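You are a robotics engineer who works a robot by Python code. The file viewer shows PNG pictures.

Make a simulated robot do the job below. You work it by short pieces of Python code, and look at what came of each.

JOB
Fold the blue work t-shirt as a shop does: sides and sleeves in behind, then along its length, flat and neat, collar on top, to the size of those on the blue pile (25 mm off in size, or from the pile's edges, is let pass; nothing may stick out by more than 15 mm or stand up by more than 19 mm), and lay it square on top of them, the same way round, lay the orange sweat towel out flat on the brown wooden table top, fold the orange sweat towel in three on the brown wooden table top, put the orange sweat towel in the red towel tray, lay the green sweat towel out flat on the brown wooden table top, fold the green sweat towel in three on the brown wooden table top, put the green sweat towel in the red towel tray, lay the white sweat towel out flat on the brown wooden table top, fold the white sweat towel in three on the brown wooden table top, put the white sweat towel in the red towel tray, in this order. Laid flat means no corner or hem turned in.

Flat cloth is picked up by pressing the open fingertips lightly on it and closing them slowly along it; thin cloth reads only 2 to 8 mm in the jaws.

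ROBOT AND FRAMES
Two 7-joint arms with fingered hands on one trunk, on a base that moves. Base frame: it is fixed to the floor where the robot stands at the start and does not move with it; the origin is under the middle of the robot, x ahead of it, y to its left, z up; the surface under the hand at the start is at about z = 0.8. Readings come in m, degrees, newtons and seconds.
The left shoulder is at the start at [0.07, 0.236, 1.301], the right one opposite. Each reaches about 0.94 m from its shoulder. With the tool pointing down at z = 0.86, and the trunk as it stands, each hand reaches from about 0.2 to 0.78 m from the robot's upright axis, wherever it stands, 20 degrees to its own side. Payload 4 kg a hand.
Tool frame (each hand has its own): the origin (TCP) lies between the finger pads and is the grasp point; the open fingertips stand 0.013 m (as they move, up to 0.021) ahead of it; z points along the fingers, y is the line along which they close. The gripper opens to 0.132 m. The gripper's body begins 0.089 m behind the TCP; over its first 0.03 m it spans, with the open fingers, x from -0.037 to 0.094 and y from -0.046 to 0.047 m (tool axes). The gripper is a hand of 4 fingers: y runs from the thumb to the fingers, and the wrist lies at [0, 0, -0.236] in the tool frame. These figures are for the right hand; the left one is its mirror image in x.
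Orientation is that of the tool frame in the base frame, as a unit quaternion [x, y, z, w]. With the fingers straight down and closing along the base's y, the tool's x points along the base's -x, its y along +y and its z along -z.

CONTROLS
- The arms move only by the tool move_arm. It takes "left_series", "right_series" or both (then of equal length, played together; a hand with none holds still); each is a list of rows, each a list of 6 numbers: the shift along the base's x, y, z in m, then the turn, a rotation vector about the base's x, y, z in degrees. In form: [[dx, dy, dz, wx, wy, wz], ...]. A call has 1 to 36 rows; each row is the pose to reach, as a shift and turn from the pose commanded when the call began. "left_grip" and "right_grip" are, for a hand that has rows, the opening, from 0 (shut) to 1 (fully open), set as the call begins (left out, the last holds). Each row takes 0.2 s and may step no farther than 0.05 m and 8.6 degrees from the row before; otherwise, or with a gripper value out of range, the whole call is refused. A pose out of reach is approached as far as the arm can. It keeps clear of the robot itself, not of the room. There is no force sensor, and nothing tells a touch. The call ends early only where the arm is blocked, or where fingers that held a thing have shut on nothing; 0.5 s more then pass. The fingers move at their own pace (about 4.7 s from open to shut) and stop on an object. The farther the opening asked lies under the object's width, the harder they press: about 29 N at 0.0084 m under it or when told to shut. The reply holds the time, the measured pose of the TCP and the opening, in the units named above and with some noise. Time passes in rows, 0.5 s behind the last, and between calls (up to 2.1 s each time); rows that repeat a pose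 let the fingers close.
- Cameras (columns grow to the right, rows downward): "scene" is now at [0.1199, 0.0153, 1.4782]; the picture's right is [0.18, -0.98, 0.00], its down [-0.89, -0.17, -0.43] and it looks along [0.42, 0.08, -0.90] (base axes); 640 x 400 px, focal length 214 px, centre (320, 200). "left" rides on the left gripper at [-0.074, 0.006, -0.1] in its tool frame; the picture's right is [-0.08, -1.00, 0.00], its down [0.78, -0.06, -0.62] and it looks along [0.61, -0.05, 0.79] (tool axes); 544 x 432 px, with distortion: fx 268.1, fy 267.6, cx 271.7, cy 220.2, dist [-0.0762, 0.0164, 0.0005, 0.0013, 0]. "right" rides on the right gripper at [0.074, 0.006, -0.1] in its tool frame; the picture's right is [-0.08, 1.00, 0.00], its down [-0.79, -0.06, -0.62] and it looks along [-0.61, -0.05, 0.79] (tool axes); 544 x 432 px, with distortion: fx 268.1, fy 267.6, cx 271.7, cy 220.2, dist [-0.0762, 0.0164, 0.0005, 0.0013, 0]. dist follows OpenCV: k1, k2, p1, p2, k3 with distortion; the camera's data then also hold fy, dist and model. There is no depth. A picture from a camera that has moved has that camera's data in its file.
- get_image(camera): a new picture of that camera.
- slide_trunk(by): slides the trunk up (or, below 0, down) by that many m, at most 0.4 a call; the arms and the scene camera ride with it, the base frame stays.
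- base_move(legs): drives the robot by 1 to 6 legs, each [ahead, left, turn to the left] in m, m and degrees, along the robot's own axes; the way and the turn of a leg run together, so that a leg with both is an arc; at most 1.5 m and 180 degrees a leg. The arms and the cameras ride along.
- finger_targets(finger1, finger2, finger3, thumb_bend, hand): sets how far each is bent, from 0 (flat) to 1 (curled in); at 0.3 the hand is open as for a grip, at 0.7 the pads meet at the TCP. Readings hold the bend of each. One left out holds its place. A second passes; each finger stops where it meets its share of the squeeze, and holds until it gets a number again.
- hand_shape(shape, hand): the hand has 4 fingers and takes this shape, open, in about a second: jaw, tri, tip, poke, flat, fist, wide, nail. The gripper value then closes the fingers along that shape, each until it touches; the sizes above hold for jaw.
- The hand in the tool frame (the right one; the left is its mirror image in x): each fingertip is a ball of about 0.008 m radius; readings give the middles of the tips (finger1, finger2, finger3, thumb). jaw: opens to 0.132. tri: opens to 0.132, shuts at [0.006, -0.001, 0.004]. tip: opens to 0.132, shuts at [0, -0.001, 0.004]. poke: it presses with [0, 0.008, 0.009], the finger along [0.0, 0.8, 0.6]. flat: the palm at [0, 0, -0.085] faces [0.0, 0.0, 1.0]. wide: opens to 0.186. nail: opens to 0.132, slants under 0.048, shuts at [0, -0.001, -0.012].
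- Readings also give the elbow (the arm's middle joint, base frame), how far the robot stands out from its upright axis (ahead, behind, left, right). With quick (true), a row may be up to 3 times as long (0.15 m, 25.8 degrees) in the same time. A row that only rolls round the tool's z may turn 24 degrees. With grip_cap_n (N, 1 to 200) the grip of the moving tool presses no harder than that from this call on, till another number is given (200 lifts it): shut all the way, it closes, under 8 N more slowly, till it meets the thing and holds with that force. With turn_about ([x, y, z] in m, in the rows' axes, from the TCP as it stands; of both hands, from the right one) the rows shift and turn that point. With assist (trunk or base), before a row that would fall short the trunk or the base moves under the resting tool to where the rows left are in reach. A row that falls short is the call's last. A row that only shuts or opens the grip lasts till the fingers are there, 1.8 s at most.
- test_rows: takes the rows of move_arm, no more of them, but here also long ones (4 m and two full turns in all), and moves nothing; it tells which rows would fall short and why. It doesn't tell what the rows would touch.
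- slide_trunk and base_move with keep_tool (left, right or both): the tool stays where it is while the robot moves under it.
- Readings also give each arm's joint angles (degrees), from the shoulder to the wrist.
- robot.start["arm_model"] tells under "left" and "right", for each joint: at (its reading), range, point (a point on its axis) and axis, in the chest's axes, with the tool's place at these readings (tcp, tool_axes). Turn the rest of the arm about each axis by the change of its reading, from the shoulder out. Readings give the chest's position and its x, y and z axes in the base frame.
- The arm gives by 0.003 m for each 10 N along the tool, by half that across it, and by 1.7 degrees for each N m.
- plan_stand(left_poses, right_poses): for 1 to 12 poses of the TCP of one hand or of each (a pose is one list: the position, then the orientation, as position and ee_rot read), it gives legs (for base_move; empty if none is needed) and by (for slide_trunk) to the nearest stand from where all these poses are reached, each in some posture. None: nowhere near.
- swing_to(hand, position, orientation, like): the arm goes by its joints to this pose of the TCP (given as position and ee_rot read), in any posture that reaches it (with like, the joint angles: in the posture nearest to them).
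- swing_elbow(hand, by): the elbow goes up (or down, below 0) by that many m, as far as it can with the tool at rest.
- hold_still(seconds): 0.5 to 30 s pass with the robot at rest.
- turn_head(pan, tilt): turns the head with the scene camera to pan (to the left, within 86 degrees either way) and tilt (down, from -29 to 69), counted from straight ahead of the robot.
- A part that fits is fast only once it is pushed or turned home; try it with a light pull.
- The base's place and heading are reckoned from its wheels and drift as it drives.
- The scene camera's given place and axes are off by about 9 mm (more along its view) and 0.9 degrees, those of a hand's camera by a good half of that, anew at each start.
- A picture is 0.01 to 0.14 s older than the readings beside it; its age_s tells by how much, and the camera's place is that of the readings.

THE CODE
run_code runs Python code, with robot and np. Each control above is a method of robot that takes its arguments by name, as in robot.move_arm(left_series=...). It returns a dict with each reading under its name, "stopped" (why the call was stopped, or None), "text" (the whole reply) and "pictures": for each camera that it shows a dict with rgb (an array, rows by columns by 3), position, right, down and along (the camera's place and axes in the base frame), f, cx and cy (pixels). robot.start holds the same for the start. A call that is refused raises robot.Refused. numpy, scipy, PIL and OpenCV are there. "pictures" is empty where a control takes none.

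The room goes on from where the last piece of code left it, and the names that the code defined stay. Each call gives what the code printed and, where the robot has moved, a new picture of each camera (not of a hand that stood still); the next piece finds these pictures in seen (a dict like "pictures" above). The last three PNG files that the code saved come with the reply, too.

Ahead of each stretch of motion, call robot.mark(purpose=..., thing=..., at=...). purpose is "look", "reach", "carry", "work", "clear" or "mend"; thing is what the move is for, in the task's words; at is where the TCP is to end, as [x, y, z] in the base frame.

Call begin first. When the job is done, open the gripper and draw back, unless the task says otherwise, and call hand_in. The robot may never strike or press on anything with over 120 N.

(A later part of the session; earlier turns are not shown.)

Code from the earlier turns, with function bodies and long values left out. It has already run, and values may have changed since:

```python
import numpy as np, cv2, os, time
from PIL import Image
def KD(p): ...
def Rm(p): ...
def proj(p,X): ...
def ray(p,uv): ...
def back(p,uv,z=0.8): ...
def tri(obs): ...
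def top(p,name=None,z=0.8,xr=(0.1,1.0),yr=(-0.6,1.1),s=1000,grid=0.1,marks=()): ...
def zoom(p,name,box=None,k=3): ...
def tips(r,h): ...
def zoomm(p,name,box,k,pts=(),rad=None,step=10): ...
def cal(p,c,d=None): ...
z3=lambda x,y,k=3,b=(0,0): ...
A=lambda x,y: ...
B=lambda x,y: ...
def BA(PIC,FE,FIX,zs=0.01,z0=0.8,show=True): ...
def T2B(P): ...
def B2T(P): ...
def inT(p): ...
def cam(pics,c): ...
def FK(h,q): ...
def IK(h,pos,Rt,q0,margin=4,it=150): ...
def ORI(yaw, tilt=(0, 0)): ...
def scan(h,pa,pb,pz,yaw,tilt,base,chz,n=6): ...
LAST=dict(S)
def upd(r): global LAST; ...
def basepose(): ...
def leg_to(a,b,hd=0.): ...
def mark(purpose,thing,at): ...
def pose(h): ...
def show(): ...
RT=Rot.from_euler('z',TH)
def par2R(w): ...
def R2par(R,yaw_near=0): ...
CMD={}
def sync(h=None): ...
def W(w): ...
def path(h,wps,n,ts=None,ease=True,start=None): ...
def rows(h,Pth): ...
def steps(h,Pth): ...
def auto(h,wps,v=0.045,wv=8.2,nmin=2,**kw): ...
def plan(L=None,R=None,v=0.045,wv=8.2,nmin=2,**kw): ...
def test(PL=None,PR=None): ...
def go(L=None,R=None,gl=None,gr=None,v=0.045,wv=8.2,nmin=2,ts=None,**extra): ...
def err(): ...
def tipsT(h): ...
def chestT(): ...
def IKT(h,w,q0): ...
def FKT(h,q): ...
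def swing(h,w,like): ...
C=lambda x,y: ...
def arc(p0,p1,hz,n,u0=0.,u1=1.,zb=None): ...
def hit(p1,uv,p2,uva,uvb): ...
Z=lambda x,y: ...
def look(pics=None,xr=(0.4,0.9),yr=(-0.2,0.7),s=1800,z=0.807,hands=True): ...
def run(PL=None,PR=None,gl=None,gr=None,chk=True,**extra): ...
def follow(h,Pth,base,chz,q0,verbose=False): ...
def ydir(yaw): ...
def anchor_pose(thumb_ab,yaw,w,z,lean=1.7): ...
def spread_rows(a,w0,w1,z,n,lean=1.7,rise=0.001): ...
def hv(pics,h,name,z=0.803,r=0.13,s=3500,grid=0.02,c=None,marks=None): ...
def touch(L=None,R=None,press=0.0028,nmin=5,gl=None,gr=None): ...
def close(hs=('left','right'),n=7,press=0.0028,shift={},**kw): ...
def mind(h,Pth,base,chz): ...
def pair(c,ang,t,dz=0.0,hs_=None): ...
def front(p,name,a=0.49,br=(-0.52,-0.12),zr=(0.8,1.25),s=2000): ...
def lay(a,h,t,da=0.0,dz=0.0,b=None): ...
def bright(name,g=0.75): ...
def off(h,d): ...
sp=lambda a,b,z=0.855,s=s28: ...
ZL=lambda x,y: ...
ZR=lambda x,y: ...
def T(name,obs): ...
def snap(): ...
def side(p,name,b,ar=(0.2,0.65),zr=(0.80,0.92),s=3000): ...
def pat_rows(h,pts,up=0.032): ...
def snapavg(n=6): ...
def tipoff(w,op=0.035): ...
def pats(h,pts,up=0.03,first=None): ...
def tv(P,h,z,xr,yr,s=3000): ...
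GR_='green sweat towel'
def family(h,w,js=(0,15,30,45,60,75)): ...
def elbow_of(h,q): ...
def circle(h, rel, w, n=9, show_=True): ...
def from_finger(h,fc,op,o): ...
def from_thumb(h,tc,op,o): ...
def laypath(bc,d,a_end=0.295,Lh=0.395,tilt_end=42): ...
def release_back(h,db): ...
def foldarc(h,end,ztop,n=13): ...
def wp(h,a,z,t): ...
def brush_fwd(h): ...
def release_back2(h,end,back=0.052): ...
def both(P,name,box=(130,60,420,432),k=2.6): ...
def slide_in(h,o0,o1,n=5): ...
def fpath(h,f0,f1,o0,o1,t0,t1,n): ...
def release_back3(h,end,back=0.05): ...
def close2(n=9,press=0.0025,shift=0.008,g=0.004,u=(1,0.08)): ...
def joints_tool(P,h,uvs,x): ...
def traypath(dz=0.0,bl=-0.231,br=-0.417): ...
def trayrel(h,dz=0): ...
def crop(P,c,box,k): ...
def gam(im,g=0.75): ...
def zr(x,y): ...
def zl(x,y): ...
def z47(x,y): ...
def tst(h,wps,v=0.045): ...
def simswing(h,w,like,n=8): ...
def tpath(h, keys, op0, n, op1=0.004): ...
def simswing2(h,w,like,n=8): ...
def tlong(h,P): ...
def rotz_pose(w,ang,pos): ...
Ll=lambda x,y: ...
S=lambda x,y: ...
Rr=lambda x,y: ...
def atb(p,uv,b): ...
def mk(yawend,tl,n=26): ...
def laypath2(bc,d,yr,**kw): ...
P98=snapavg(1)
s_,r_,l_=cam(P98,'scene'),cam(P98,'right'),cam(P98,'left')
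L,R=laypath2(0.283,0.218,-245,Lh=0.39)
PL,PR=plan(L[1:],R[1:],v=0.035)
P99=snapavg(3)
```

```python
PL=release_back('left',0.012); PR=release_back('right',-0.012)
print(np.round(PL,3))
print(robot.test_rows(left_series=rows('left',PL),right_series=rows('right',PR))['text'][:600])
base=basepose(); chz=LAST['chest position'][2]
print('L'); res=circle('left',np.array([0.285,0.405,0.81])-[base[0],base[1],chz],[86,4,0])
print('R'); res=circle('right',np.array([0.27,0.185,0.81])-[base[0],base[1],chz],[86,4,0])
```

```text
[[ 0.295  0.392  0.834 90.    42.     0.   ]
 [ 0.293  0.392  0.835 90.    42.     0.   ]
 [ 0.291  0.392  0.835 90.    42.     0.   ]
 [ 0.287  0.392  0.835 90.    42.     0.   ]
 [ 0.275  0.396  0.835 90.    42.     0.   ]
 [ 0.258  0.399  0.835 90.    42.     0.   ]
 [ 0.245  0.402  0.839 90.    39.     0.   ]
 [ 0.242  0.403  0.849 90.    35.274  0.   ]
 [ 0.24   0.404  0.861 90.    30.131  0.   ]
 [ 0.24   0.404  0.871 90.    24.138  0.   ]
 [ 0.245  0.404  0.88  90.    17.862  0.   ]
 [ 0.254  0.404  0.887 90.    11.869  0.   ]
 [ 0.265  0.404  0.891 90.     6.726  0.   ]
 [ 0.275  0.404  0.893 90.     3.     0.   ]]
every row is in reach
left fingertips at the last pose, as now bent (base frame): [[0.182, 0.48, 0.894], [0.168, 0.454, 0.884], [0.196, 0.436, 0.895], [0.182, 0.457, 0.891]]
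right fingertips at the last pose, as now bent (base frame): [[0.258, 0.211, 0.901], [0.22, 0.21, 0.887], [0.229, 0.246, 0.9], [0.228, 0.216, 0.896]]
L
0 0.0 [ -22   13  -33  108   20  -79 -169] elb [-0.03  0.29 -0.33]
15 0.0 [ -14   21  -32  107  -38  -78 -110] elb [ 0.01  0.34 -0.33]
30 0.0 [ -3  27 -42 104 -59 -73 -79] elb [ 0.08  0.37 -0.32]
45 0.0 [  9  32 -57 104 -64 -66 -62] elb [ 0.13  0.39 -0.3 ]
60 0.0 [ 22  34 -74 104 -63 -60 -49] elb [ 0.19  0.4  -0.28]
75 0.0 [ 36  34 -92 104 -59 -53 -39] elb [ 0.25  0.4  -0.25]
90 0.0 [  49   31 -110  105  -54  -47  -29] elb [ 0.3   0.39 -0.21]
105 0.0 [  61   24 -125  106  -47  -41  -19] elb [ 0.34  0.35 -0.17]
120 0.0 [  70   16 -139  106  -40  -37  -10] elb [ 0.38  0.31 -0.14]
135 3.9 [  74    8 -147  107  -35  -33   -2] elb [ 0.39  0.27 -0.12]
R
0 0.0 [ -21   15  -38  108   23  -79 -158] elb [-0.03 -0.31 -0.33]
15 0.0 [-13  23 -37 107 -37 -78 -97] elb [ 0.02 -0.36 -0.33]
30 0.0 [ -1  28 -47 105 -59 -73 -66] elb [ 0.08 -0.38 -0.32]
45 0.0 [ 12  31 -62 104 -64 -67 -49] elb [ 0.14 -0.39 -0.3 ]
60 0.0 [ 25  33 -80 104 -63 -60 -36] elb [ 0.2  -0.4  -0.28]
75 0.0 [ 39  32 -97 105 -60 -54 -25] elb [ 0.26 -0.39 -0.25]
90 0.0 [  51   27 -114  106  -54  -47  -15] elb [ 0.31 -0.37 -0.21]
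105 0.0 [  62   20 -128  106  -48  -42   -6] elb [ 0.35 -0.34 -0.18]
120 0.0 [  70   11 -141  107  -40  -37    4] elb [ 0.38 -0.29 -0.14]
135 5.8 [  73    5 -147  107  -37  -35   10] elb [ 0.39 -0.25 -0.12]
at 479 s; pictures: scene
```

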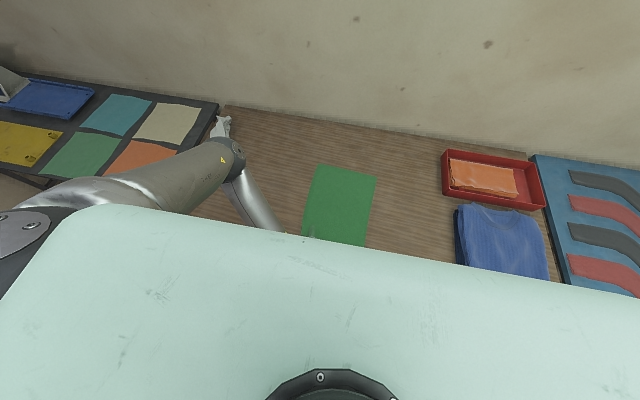

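```python
mark('clear',GR_,[0.275,0.283,0.895])
PR[7:,3]+=np.linspace(3,30,7); print(steps('right',PR))
run(PL,PR,gl=0.036,gr=0.036); show()
P100=snapavg(3)
top(cam(P100,'scene'),'s.png',z=0.805,xr=(0.25,0.85),yr=(-0.05,0.6),s=1600,grid=0.05); bright('s.png',0.7)
Image.fromarray(gam(np.hstack([P100['left']['rgb'],P100['right']['rgb']]),0.7)).resize((1632,648)).save('l.png')
```

```text
(np.float64(0.01737699628819661), np.float64(7.721577007160217))
left [0.2736 0.4057 0.8932] y [-1.   -0.   -0.05] z [ 0.05 -0.   -1.  ] w 0.036 jaw [-24.8, -5.3, -5.1, 120.1, -70.3, -97.4, -108.3] elb [-0.05  0.49  1.12]
right [0.274  0.1638 0.8972] y [-0.57 -0.82 -0.03] z [ 0.05  0.   -1.  ] w 0.0357 jaw [-3.6, 29.5, -62.9, 122.1, 68.7, -97.5, 123.2] elb [ 0.07 -0.09  1.13]
base [0.0045 0.2908 0.5572] chest 1.4479 t 483.7
at 484 s; pictures: scene, right, left, s.png, l.png
```

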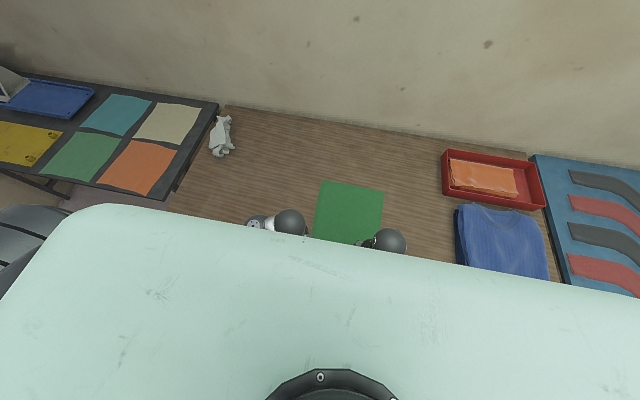

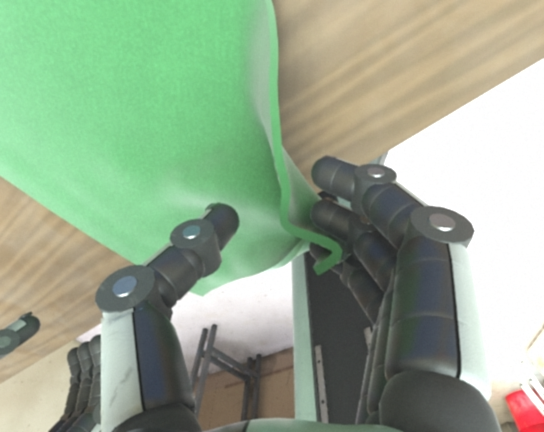

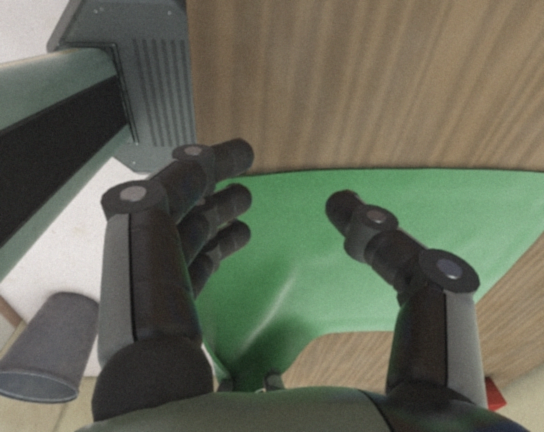

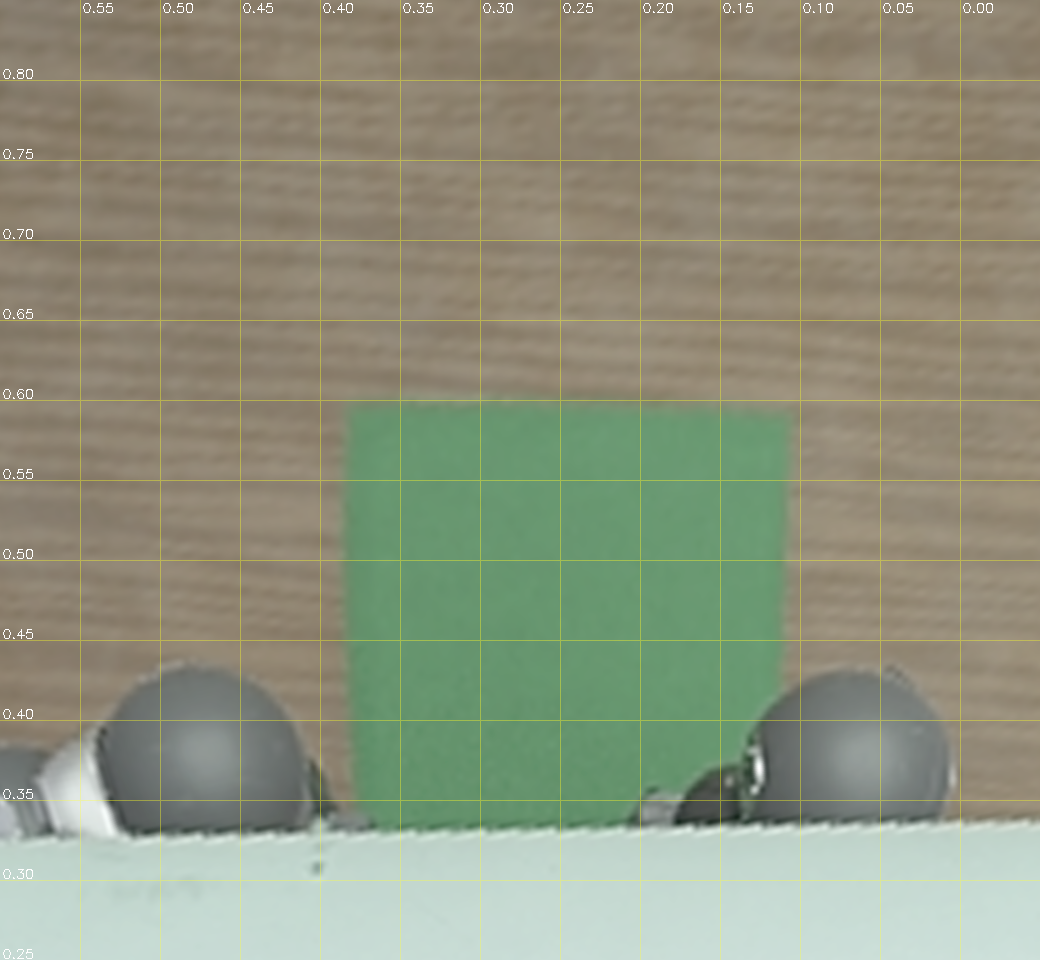

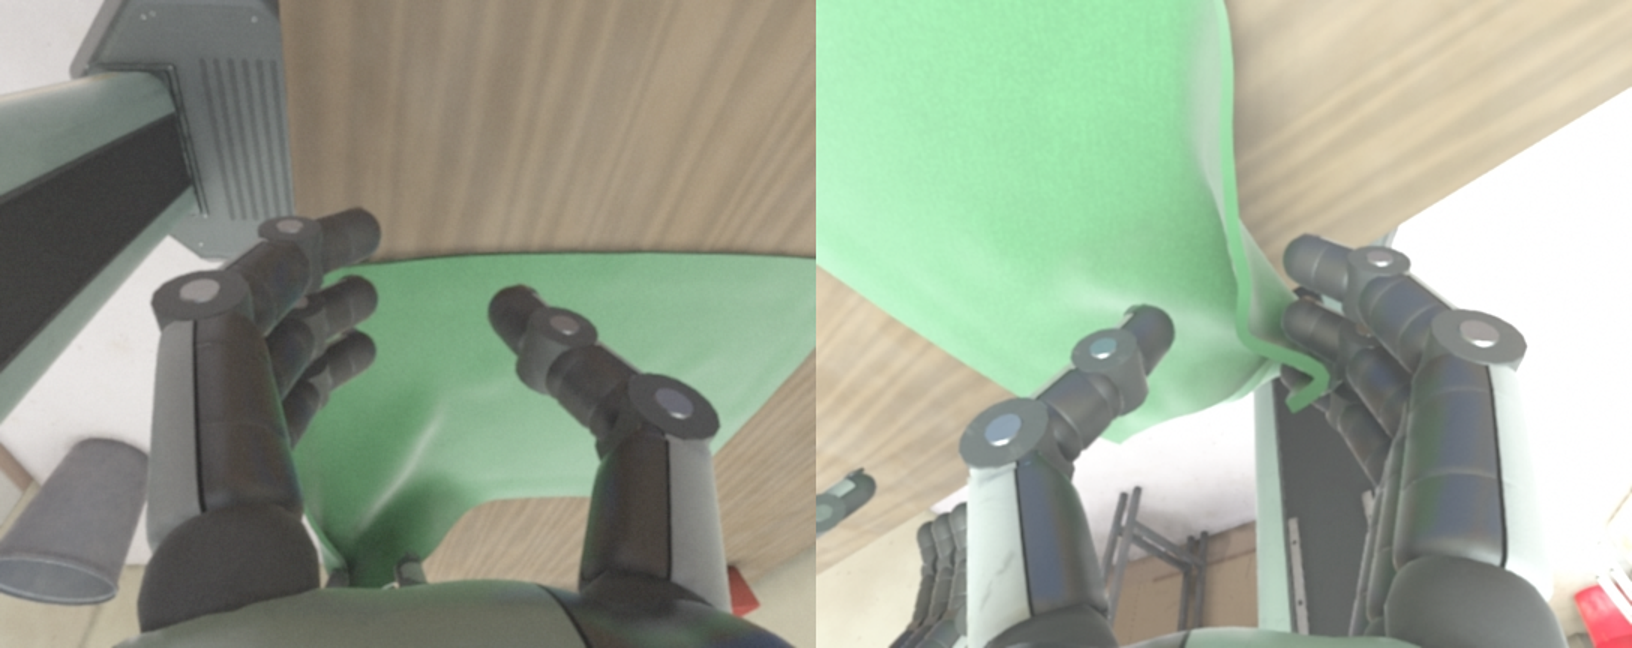

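```python
P100=snapavg(6)
Image.fromarray(gam(crop(P100,'right',(230,130,420,330),7),0.7)).save('r.png')
Image.fromarray(gam(crop(P100,'left',(170,280,340,410),7),0.5)).save('l.png')
print(np.round(tipsT('right'),3),LAST['right_bend']); print(proj(cam(P100,'right'),tipsT('right')))
```

```text
[[0.278 0.13  0.892]
 [0.259 0.142 0.891]
 [0.241 0.156 0.889]
 [0.289 0.185 0.895]] [0.59, 0.59, 0.59, 0.59]
[[324.41178857 172.63038784]
 [322.96577026 213.50040885]
 [319.17346712 245.98356231]
 [217.30730067 219.55377851]]
at 484 s; pictures: r.png, l.png
```

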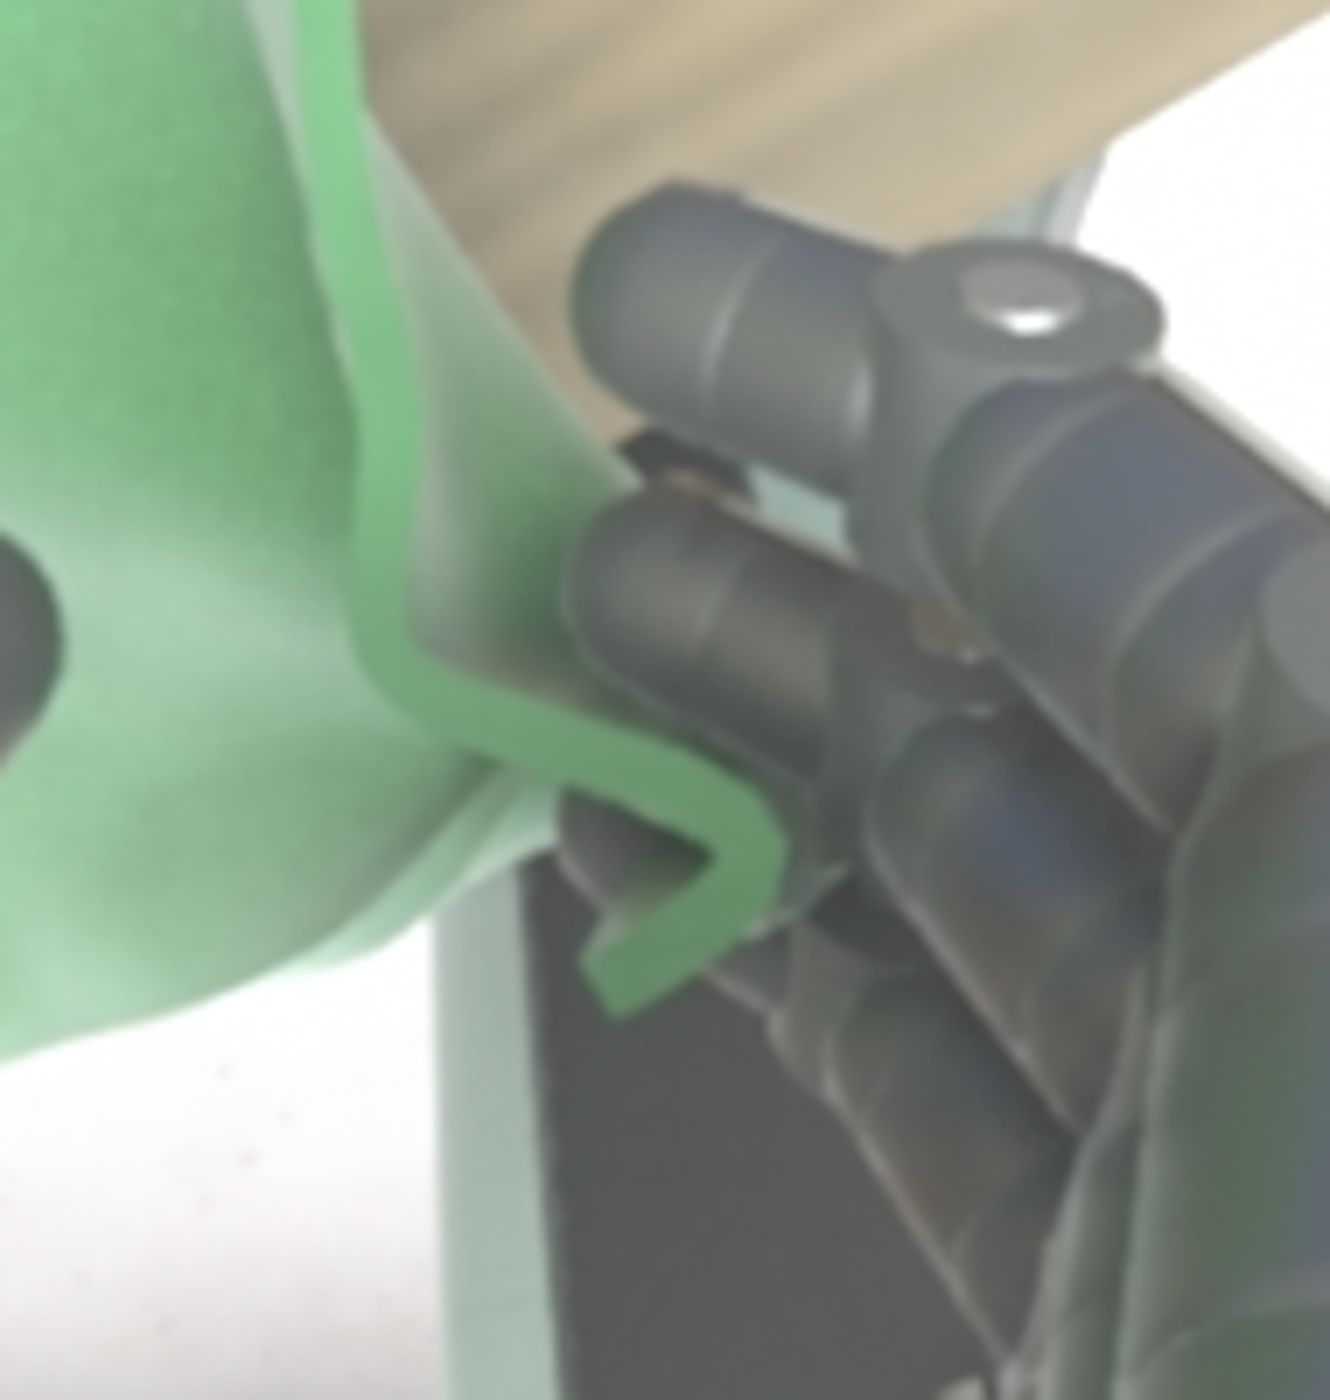

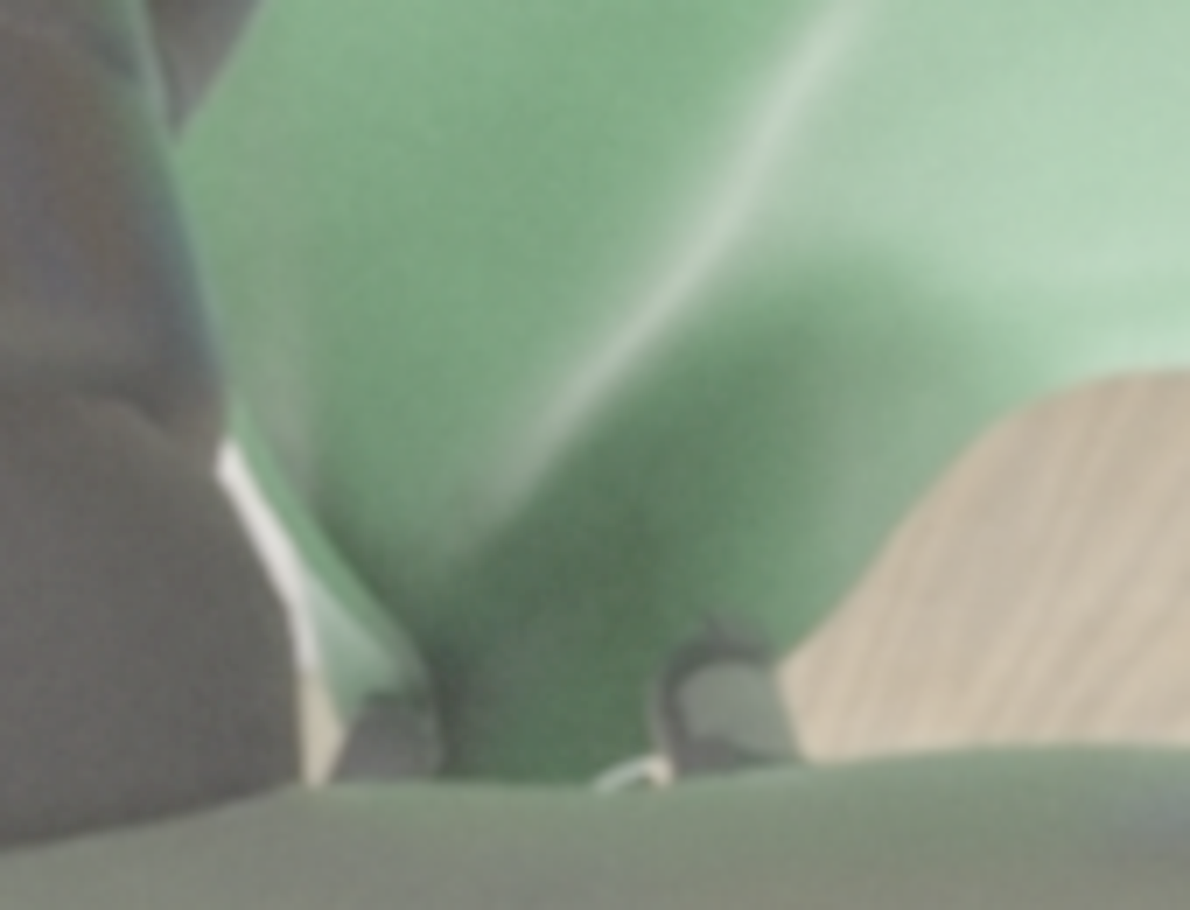

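```python
mark('mend',GR_,[0.59,0.30,0.816])
oL=[90,13,0]
a0=from_finger('left',(0.465,0.278,0.8052),0.036,oL)
a1=from_finger('left',(0.565,0.298,0.8052),0.036,oL)
wL=[a0+W([-0.06,0.04,0.06]),a0+W([-0.004,0.002,0.015]),a0]
print(tst('left',wL+[a1]))
go(wL,None,v=0.04); err()
P101=snapavg(2)
Image.fromarray(gam(P101['left']['rgb'],0.7)).resize((1088,864)).save('l.png')
```

```text
(11, 'every row is in reach\nleft fingertips at the last pose, as now bent (base frame): [[0.479, 0.439, 0.805], [0.484, 0.417, 0.805], [0.49, 0.395, 0.805], [0.536, 0.429, 0.818]]')
left meas-cmd mm [-0.9  1.2  1.7] deg [ 0.2 -0.1  0.1] w 0.036 bend [0.59, 0.59, 0.6, 0.59]
right meas-cmd mm [-1.6  0.9  0.5] deg [ 0.  -0.   0.2] w 0.0364 bend [0.59, 0.59, 0.59, 0.59]
at 486 s; pictures: scene, left, l.png
```

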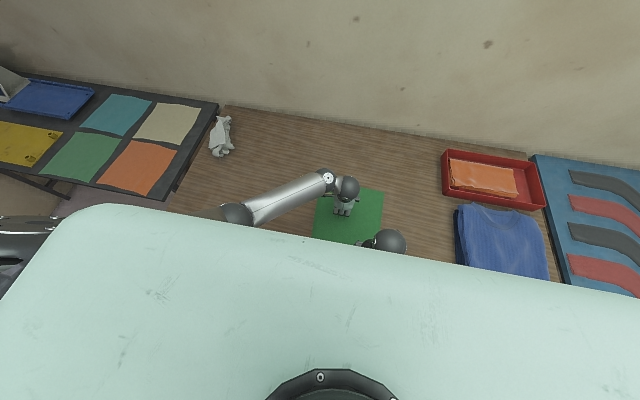

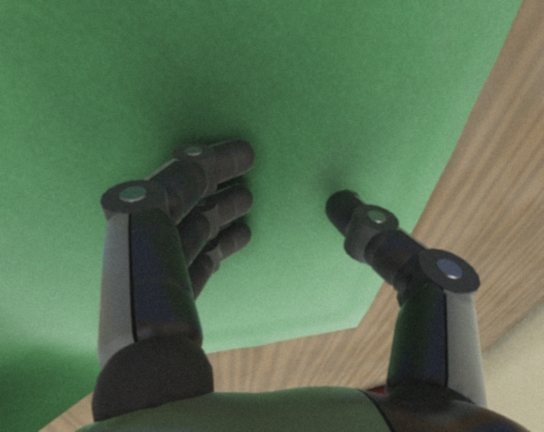

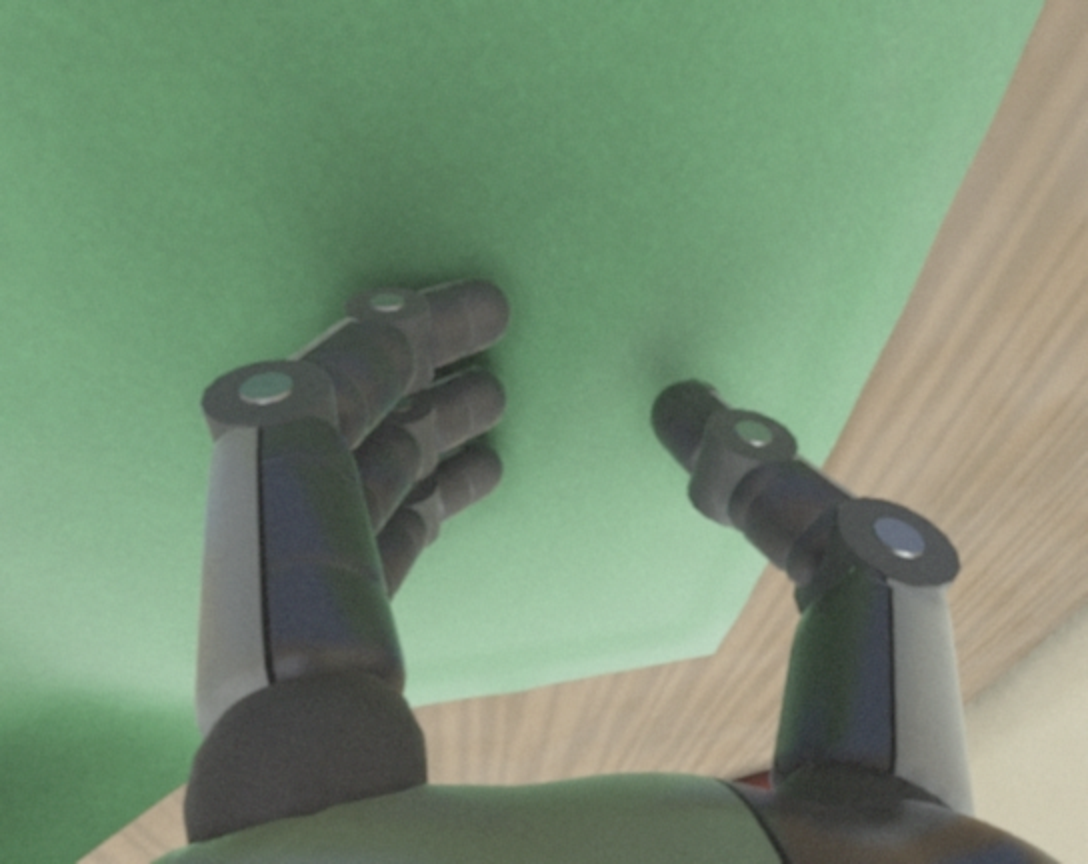

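```python
r1=from_finger('right',(0.308,0.143,0.829),0.036,[-222,16,10])
a1[2]+=0.0005
PL=path('left',[a1],9); PR=path('right',[r1],9); print(np.round(r1,3))
run(PL,PR); err()
P102=snapavg(3)
top(cam(P102,'scene'),'s.png',z=0.805,xr=(0.25,0.85),yr=(-0.05,0.6),s=1600,grid=0.05); bright('s.png',0.7)
Image.fromarray(gam(np.hstack([P102['left']['rgb'],P102['right']['rgb']]),0.7)).resize((1632,648)).save('l.png')
```

```text
[ 3.23e-01  1.61e-01  8.42e-01 -2.22e+02  1.60e+01  1.00e+01]
left meas-cmd mm [-0.6  1.   0.7] deg [0.1 0.  0.2] w 0.0364 bend [0.59, 0.59, 0.59, 0.59]
right meas-cmd mm [ 1.2 -0.3 -0.1] deg [-0.2 -0.1  0.2] w 0.0357 bend [0.59, 0.59, 0.59, 0.59]
at 490 s; pictures: scene, right, left, s.png, l.png
```

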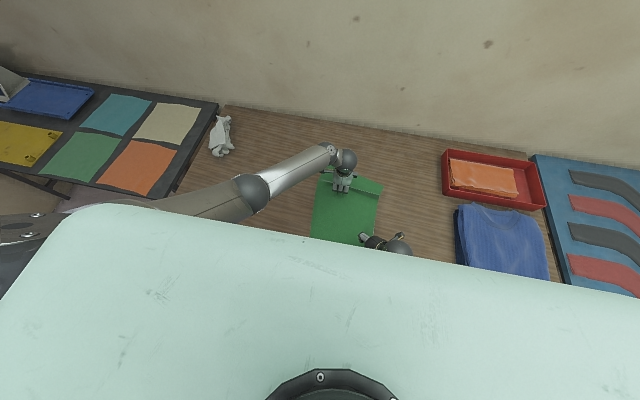

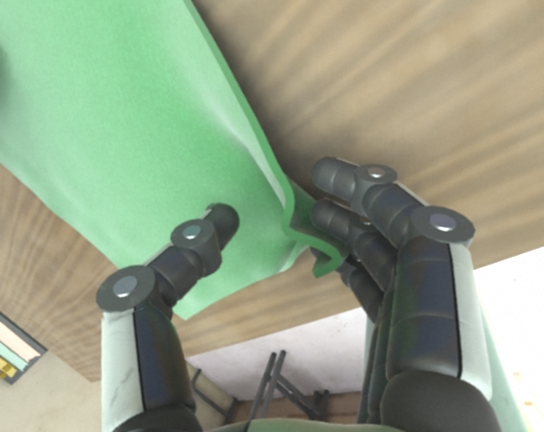

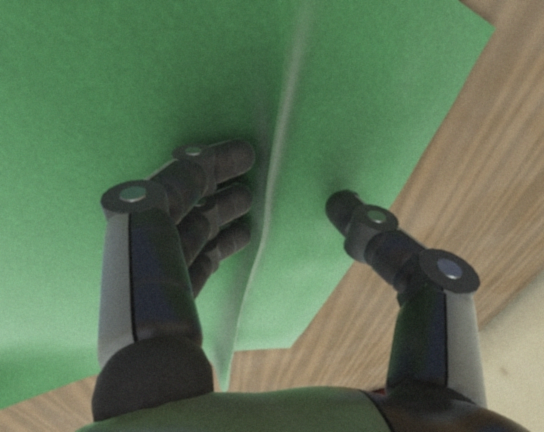

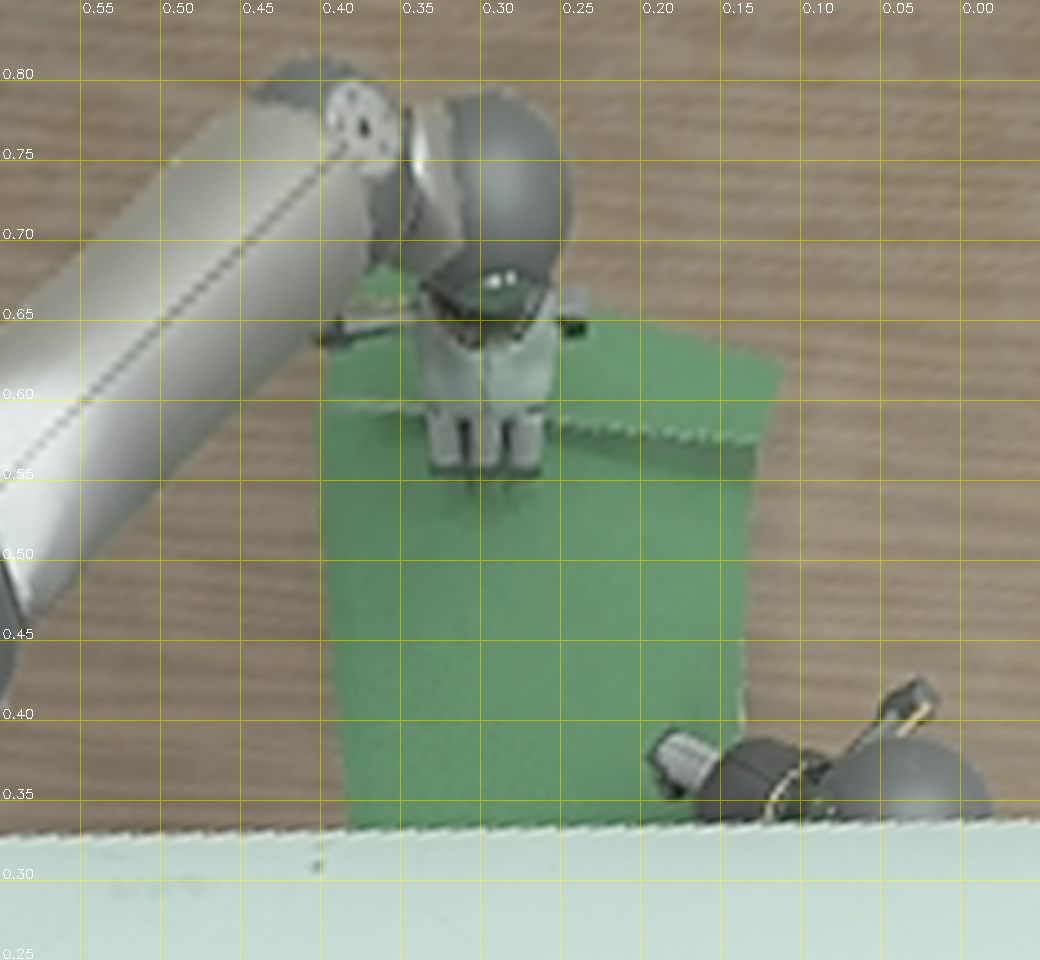

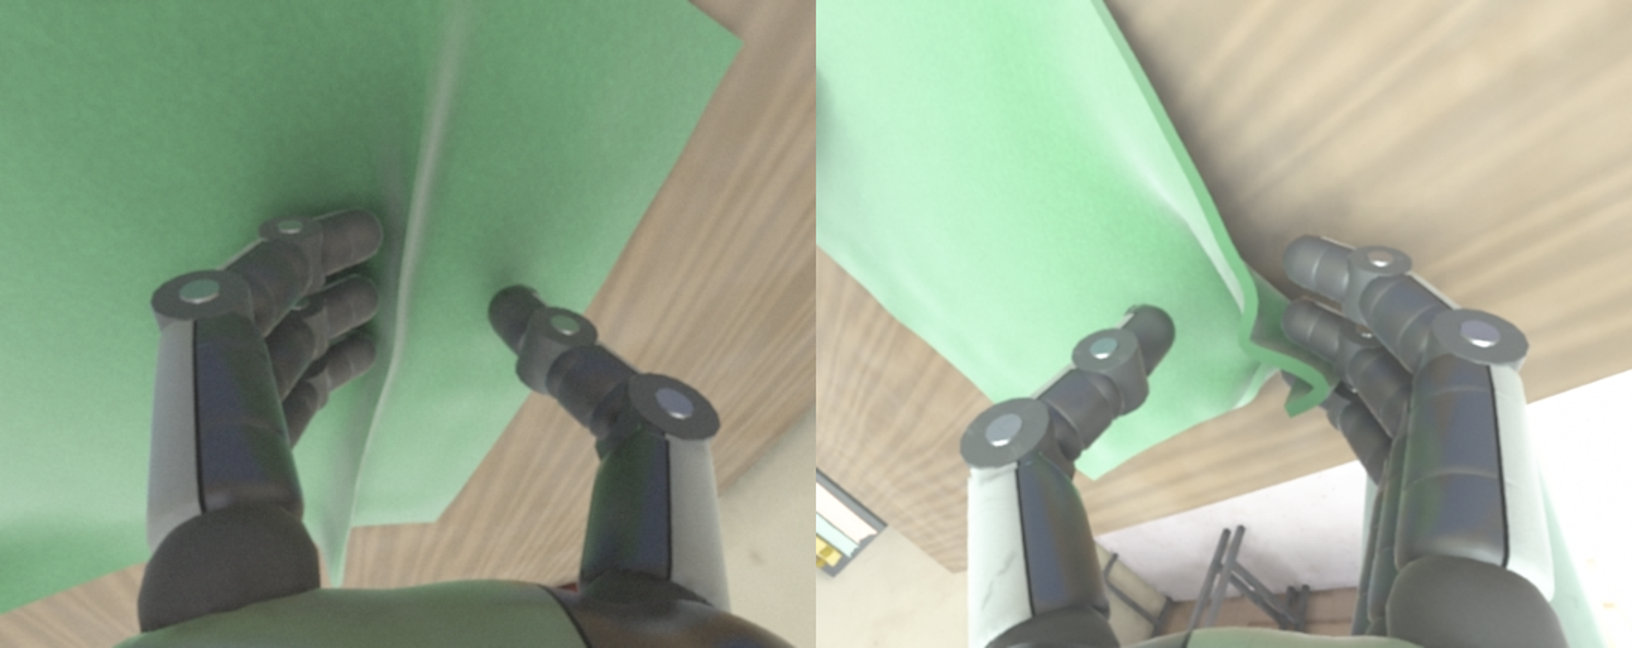

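```python
mark('mend',GR_,CMD['right'][:3])
upd(robot.finger_targets(finger3=0.36,hand='right')); print(np.round(tipsT('right'),3),LAST['right_bend'])
P103=snapavg(2)
Image.fromarray(gam(P103['right']['rgb'],0.9)).resize((1088,864)).save('r.png')
```

```text
[[0.326 0.127 0.831]
 [0.309 0.142 0.829]
 [0.269 0.131 0.816]
 [0.341 0.18  0.847]] [0.59, 0.59, 0.36, 0.59]
at 491 s; pictures: scene, right, r.png
```

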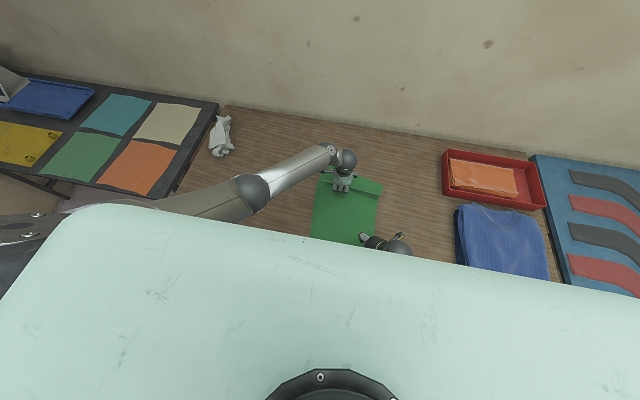

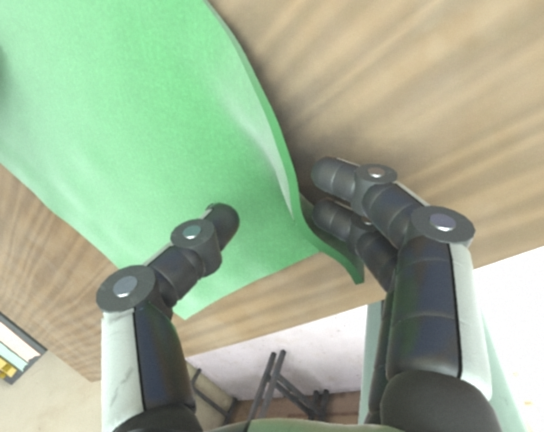

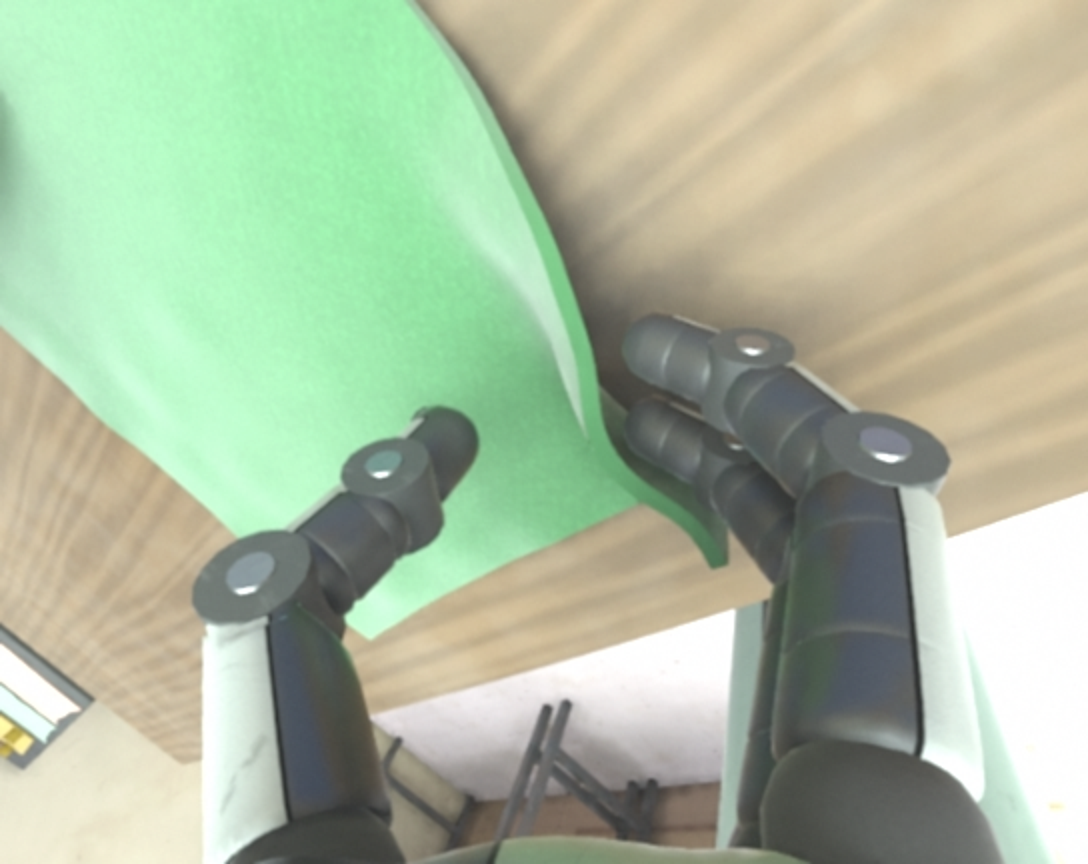

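```python
mark('clear',GR_,[0.32,0.09,0.90])
c=CMD['right'].copy(); cl=CMD['left'].copy()
wR=[c+W([-0.008,-0.035,0.003]),c+W([-0.012,-0.068,0.014]),c+W([0.0,-0.075,0.065,18,-4,-10])]
wL=[cl+W([0,0,0.0]),cl+W([0,0,0.006]),cl+W([-0.05,0.06,0.07])]
go(wL,wR,v=0.025,ts=[0.3,0.55,1]); show()
def qp(w): w=W(w); return [float(v) for v in T2B(w[:3])]+[float(v) for v in (RT*par2R(w)).as_quat()]
P104=snapavg(3)
top(cam(P104,'scene'),'s.png',z=0.805,xr=(0.25,0.85),yr=(-0.05,0.6),s=1600,grid=0.05); bright('s.png',0.7)
Image.fromarray(gam(np.hstack([P104['left']['rgb'],P104['right']['rgb']]),0.7)).resize((1632,648)).save('l.png')
print(robot.plan_stand(left_poses=[qp([0.295,0.38,0.81,90,4]),qp([0.66,0.38,0.81,90,-4])],right_poses=[qp([0.295,0.16,0.81,90,4]),qp([0.66,0.16,0.81,90,-4]),qp([0.70,0.15,0.82,90,13])])['text'])
print(LAST.keys())
```

```text
left [0.5392 0.3586 0.8865] y [-0.97 -0.   -0.22] z [ 0.22  0.   -0.97] w 0.036 jaw [23.8, 8.7, -32.6, 79.1, -63.9, -75.5, -86.0] elb [0.23 0.56 1.14]
right [0.3233 0.0858 0.9063] y [-0.4  -0.91 -0.09] z [ 0.21 -0.   -0.98] w 0.043 fingers [-30.7, 6.7, -2.2, 127.0, -27.9, -83.0, 148.6] elb [-0.07  0.01  1.14]
base [0.0045 0.2908 0.5572] chest 1.4483 t 495.1
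legs: [[0.15, 0.0, 0.0]]
by: -0.1
dict_keys(['stopped', 'text', 'clock', 'left_position', 'left_ee_rot', 'left_gripper_width', 'left_shape', 'left_bend', 'left_fingertips', 'left_joint angles', 'left_elbow', 'right_position', 'right_ee_rot', 'right_gripper_width', 'right_shape', 'right_bend', 'right_fingertips', 'right_joint angles', 'right_elbow', 'trunk travel left (down, up)', 'robot x, y, heading', 'stands out', 'chest position', 'chest axes', 'head pan, tilt', 'pictures', 'arm_model', "left joints allow a turn about the tool's z of", "right joints allow a turn about the tool's z of", 'left hand out of reach, approached as far as the arm can'])
at 495 s; pictures: scene, right, left, s.png, l.png
```

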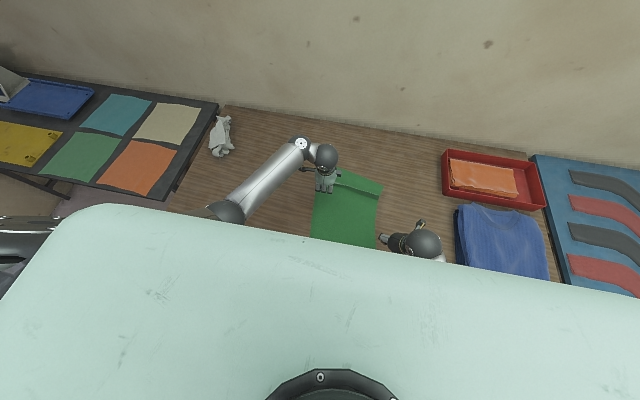

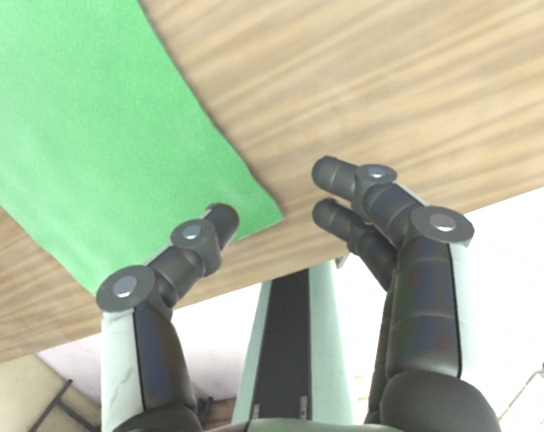

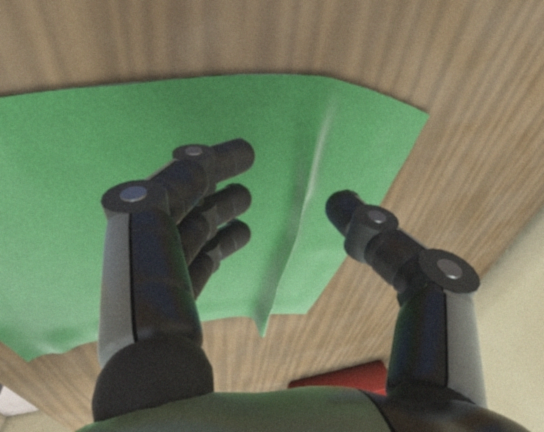

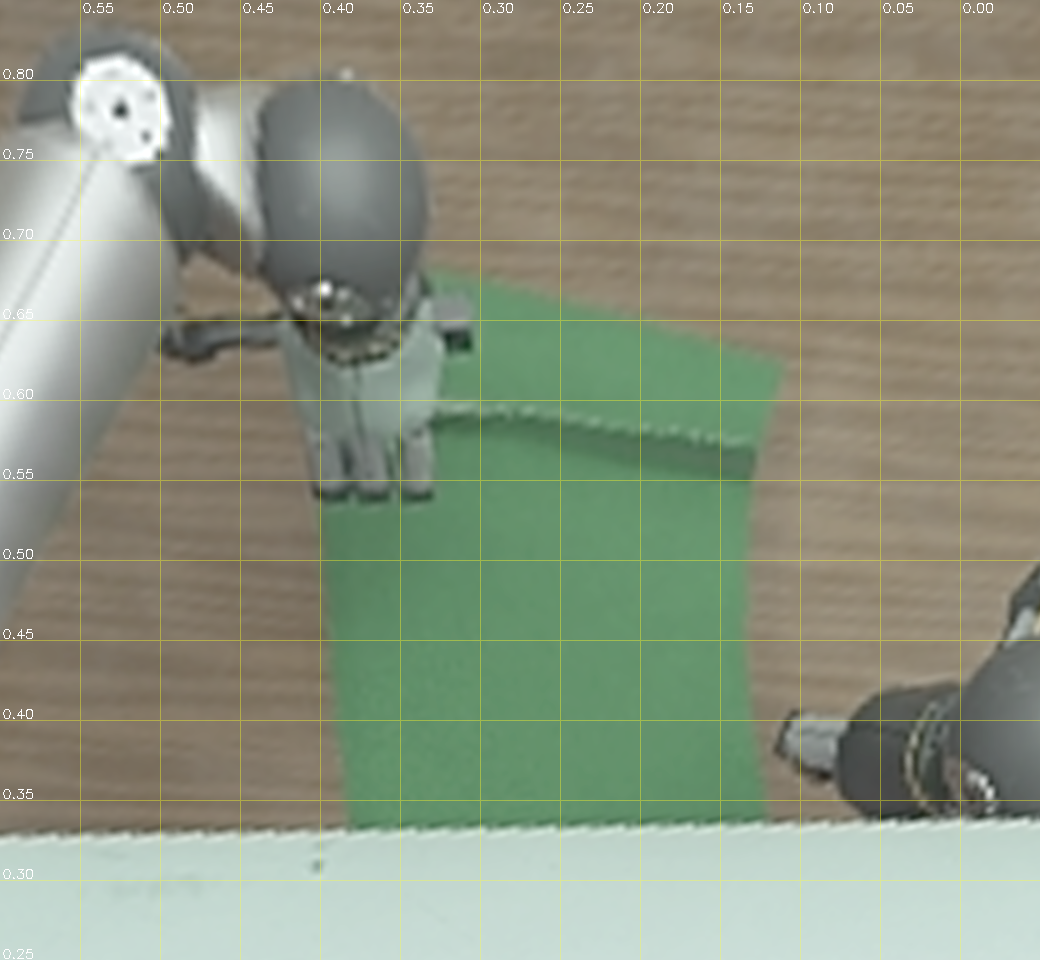

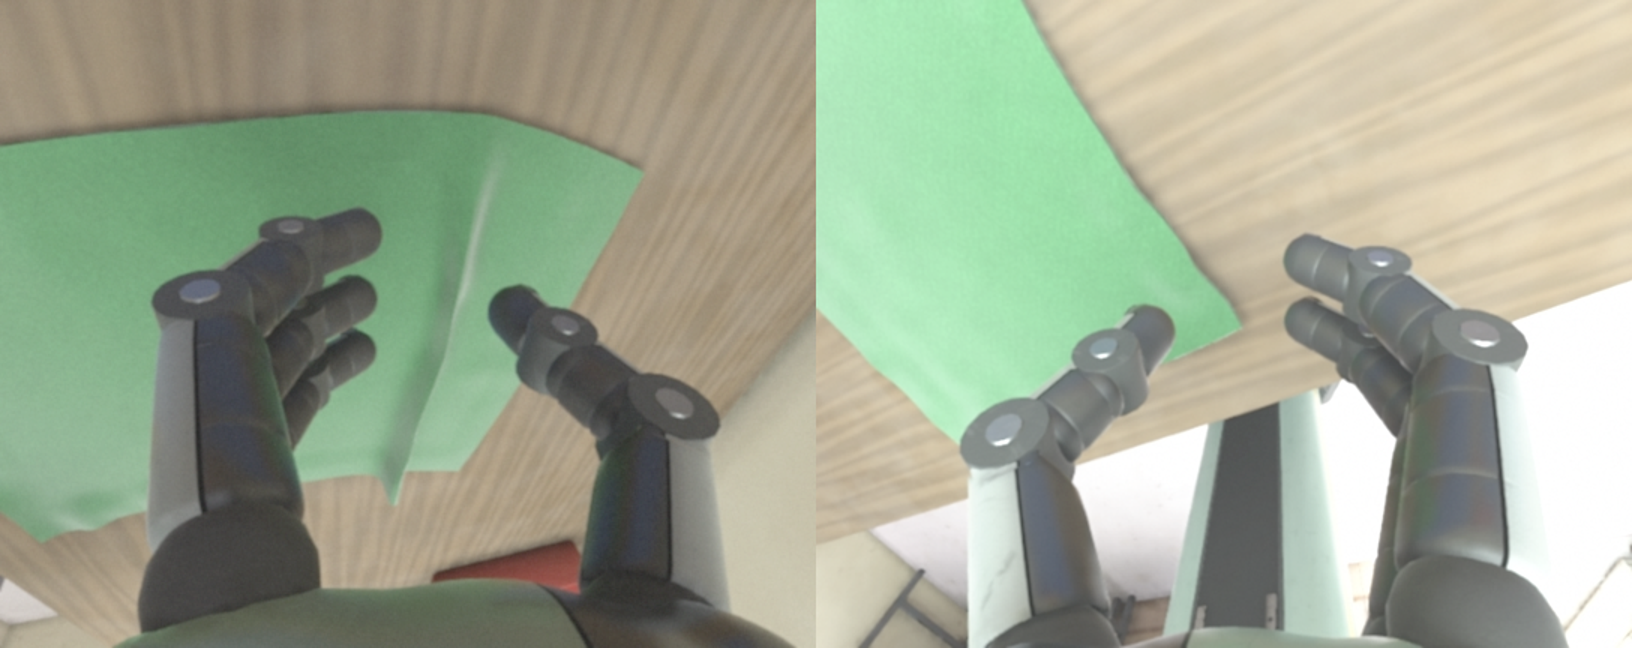

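```python
mark('mend',GR_,[0.69,0.16,0.82])
upd(robot.base_move(legs=[leg_to(0.112,0.27,1.0)])); sync(); show(); print(CMD)
P105=snapavg(3)
top(cam(P105,'left'),'l.png',z=0.805,xr=(0.40,0.78),yr=(0.05,0.48),s=2400,grid=0.02); bright('l.png',0.7)
top(cam(P105,'right'),'r.png',z=0.805,xr=(0.20,0.58),yr=(0.05,0.48),s=2400,grid=0.02)
top(cam(P105,'scene'),'s.png',z=0.805,xr=(0.40,0.78),yr=(0.05,0.48),s=2400,grid=0.02); bright('s.png',0.7)
```

```text
left [0.6475 0.344  0.8856] y [-0.97 -0.01 -0.22] z [ 0.22  0.   -0.97] w 0.036 jaw [23.8, 8.8, -32.7, 79.1, -63.8, -75.4, -86.0] elb [0.34 0.54 1.14]
right [0.4339 0.0685 0.9061] y [-0.39 -0.92 -0.09] z [ 0.21  0.   -0.98] w 0.043 fingers [-30.7, 6.8, -2.2, 127.1, -27.9, -83.0, 148.6] elb [ 0.04 -0.01  1.14]
base [0.1075 0.2692 1.2572] chest 1.4482 t 497.0
{'left': array([ 0.64745849,  0.34398987,  0.8856    , 90.71968271, 12.99538059,
        0.17074713]), 'right': array([ 4.33873951e-01,  6.84724387e-02,  9.06100000e-01, -2.03576013e+02,
        1.20177219e+01,  1.56229843e-01])}
at 497 s; pictures: scene, right, left, l.png, r.png, s.png
```

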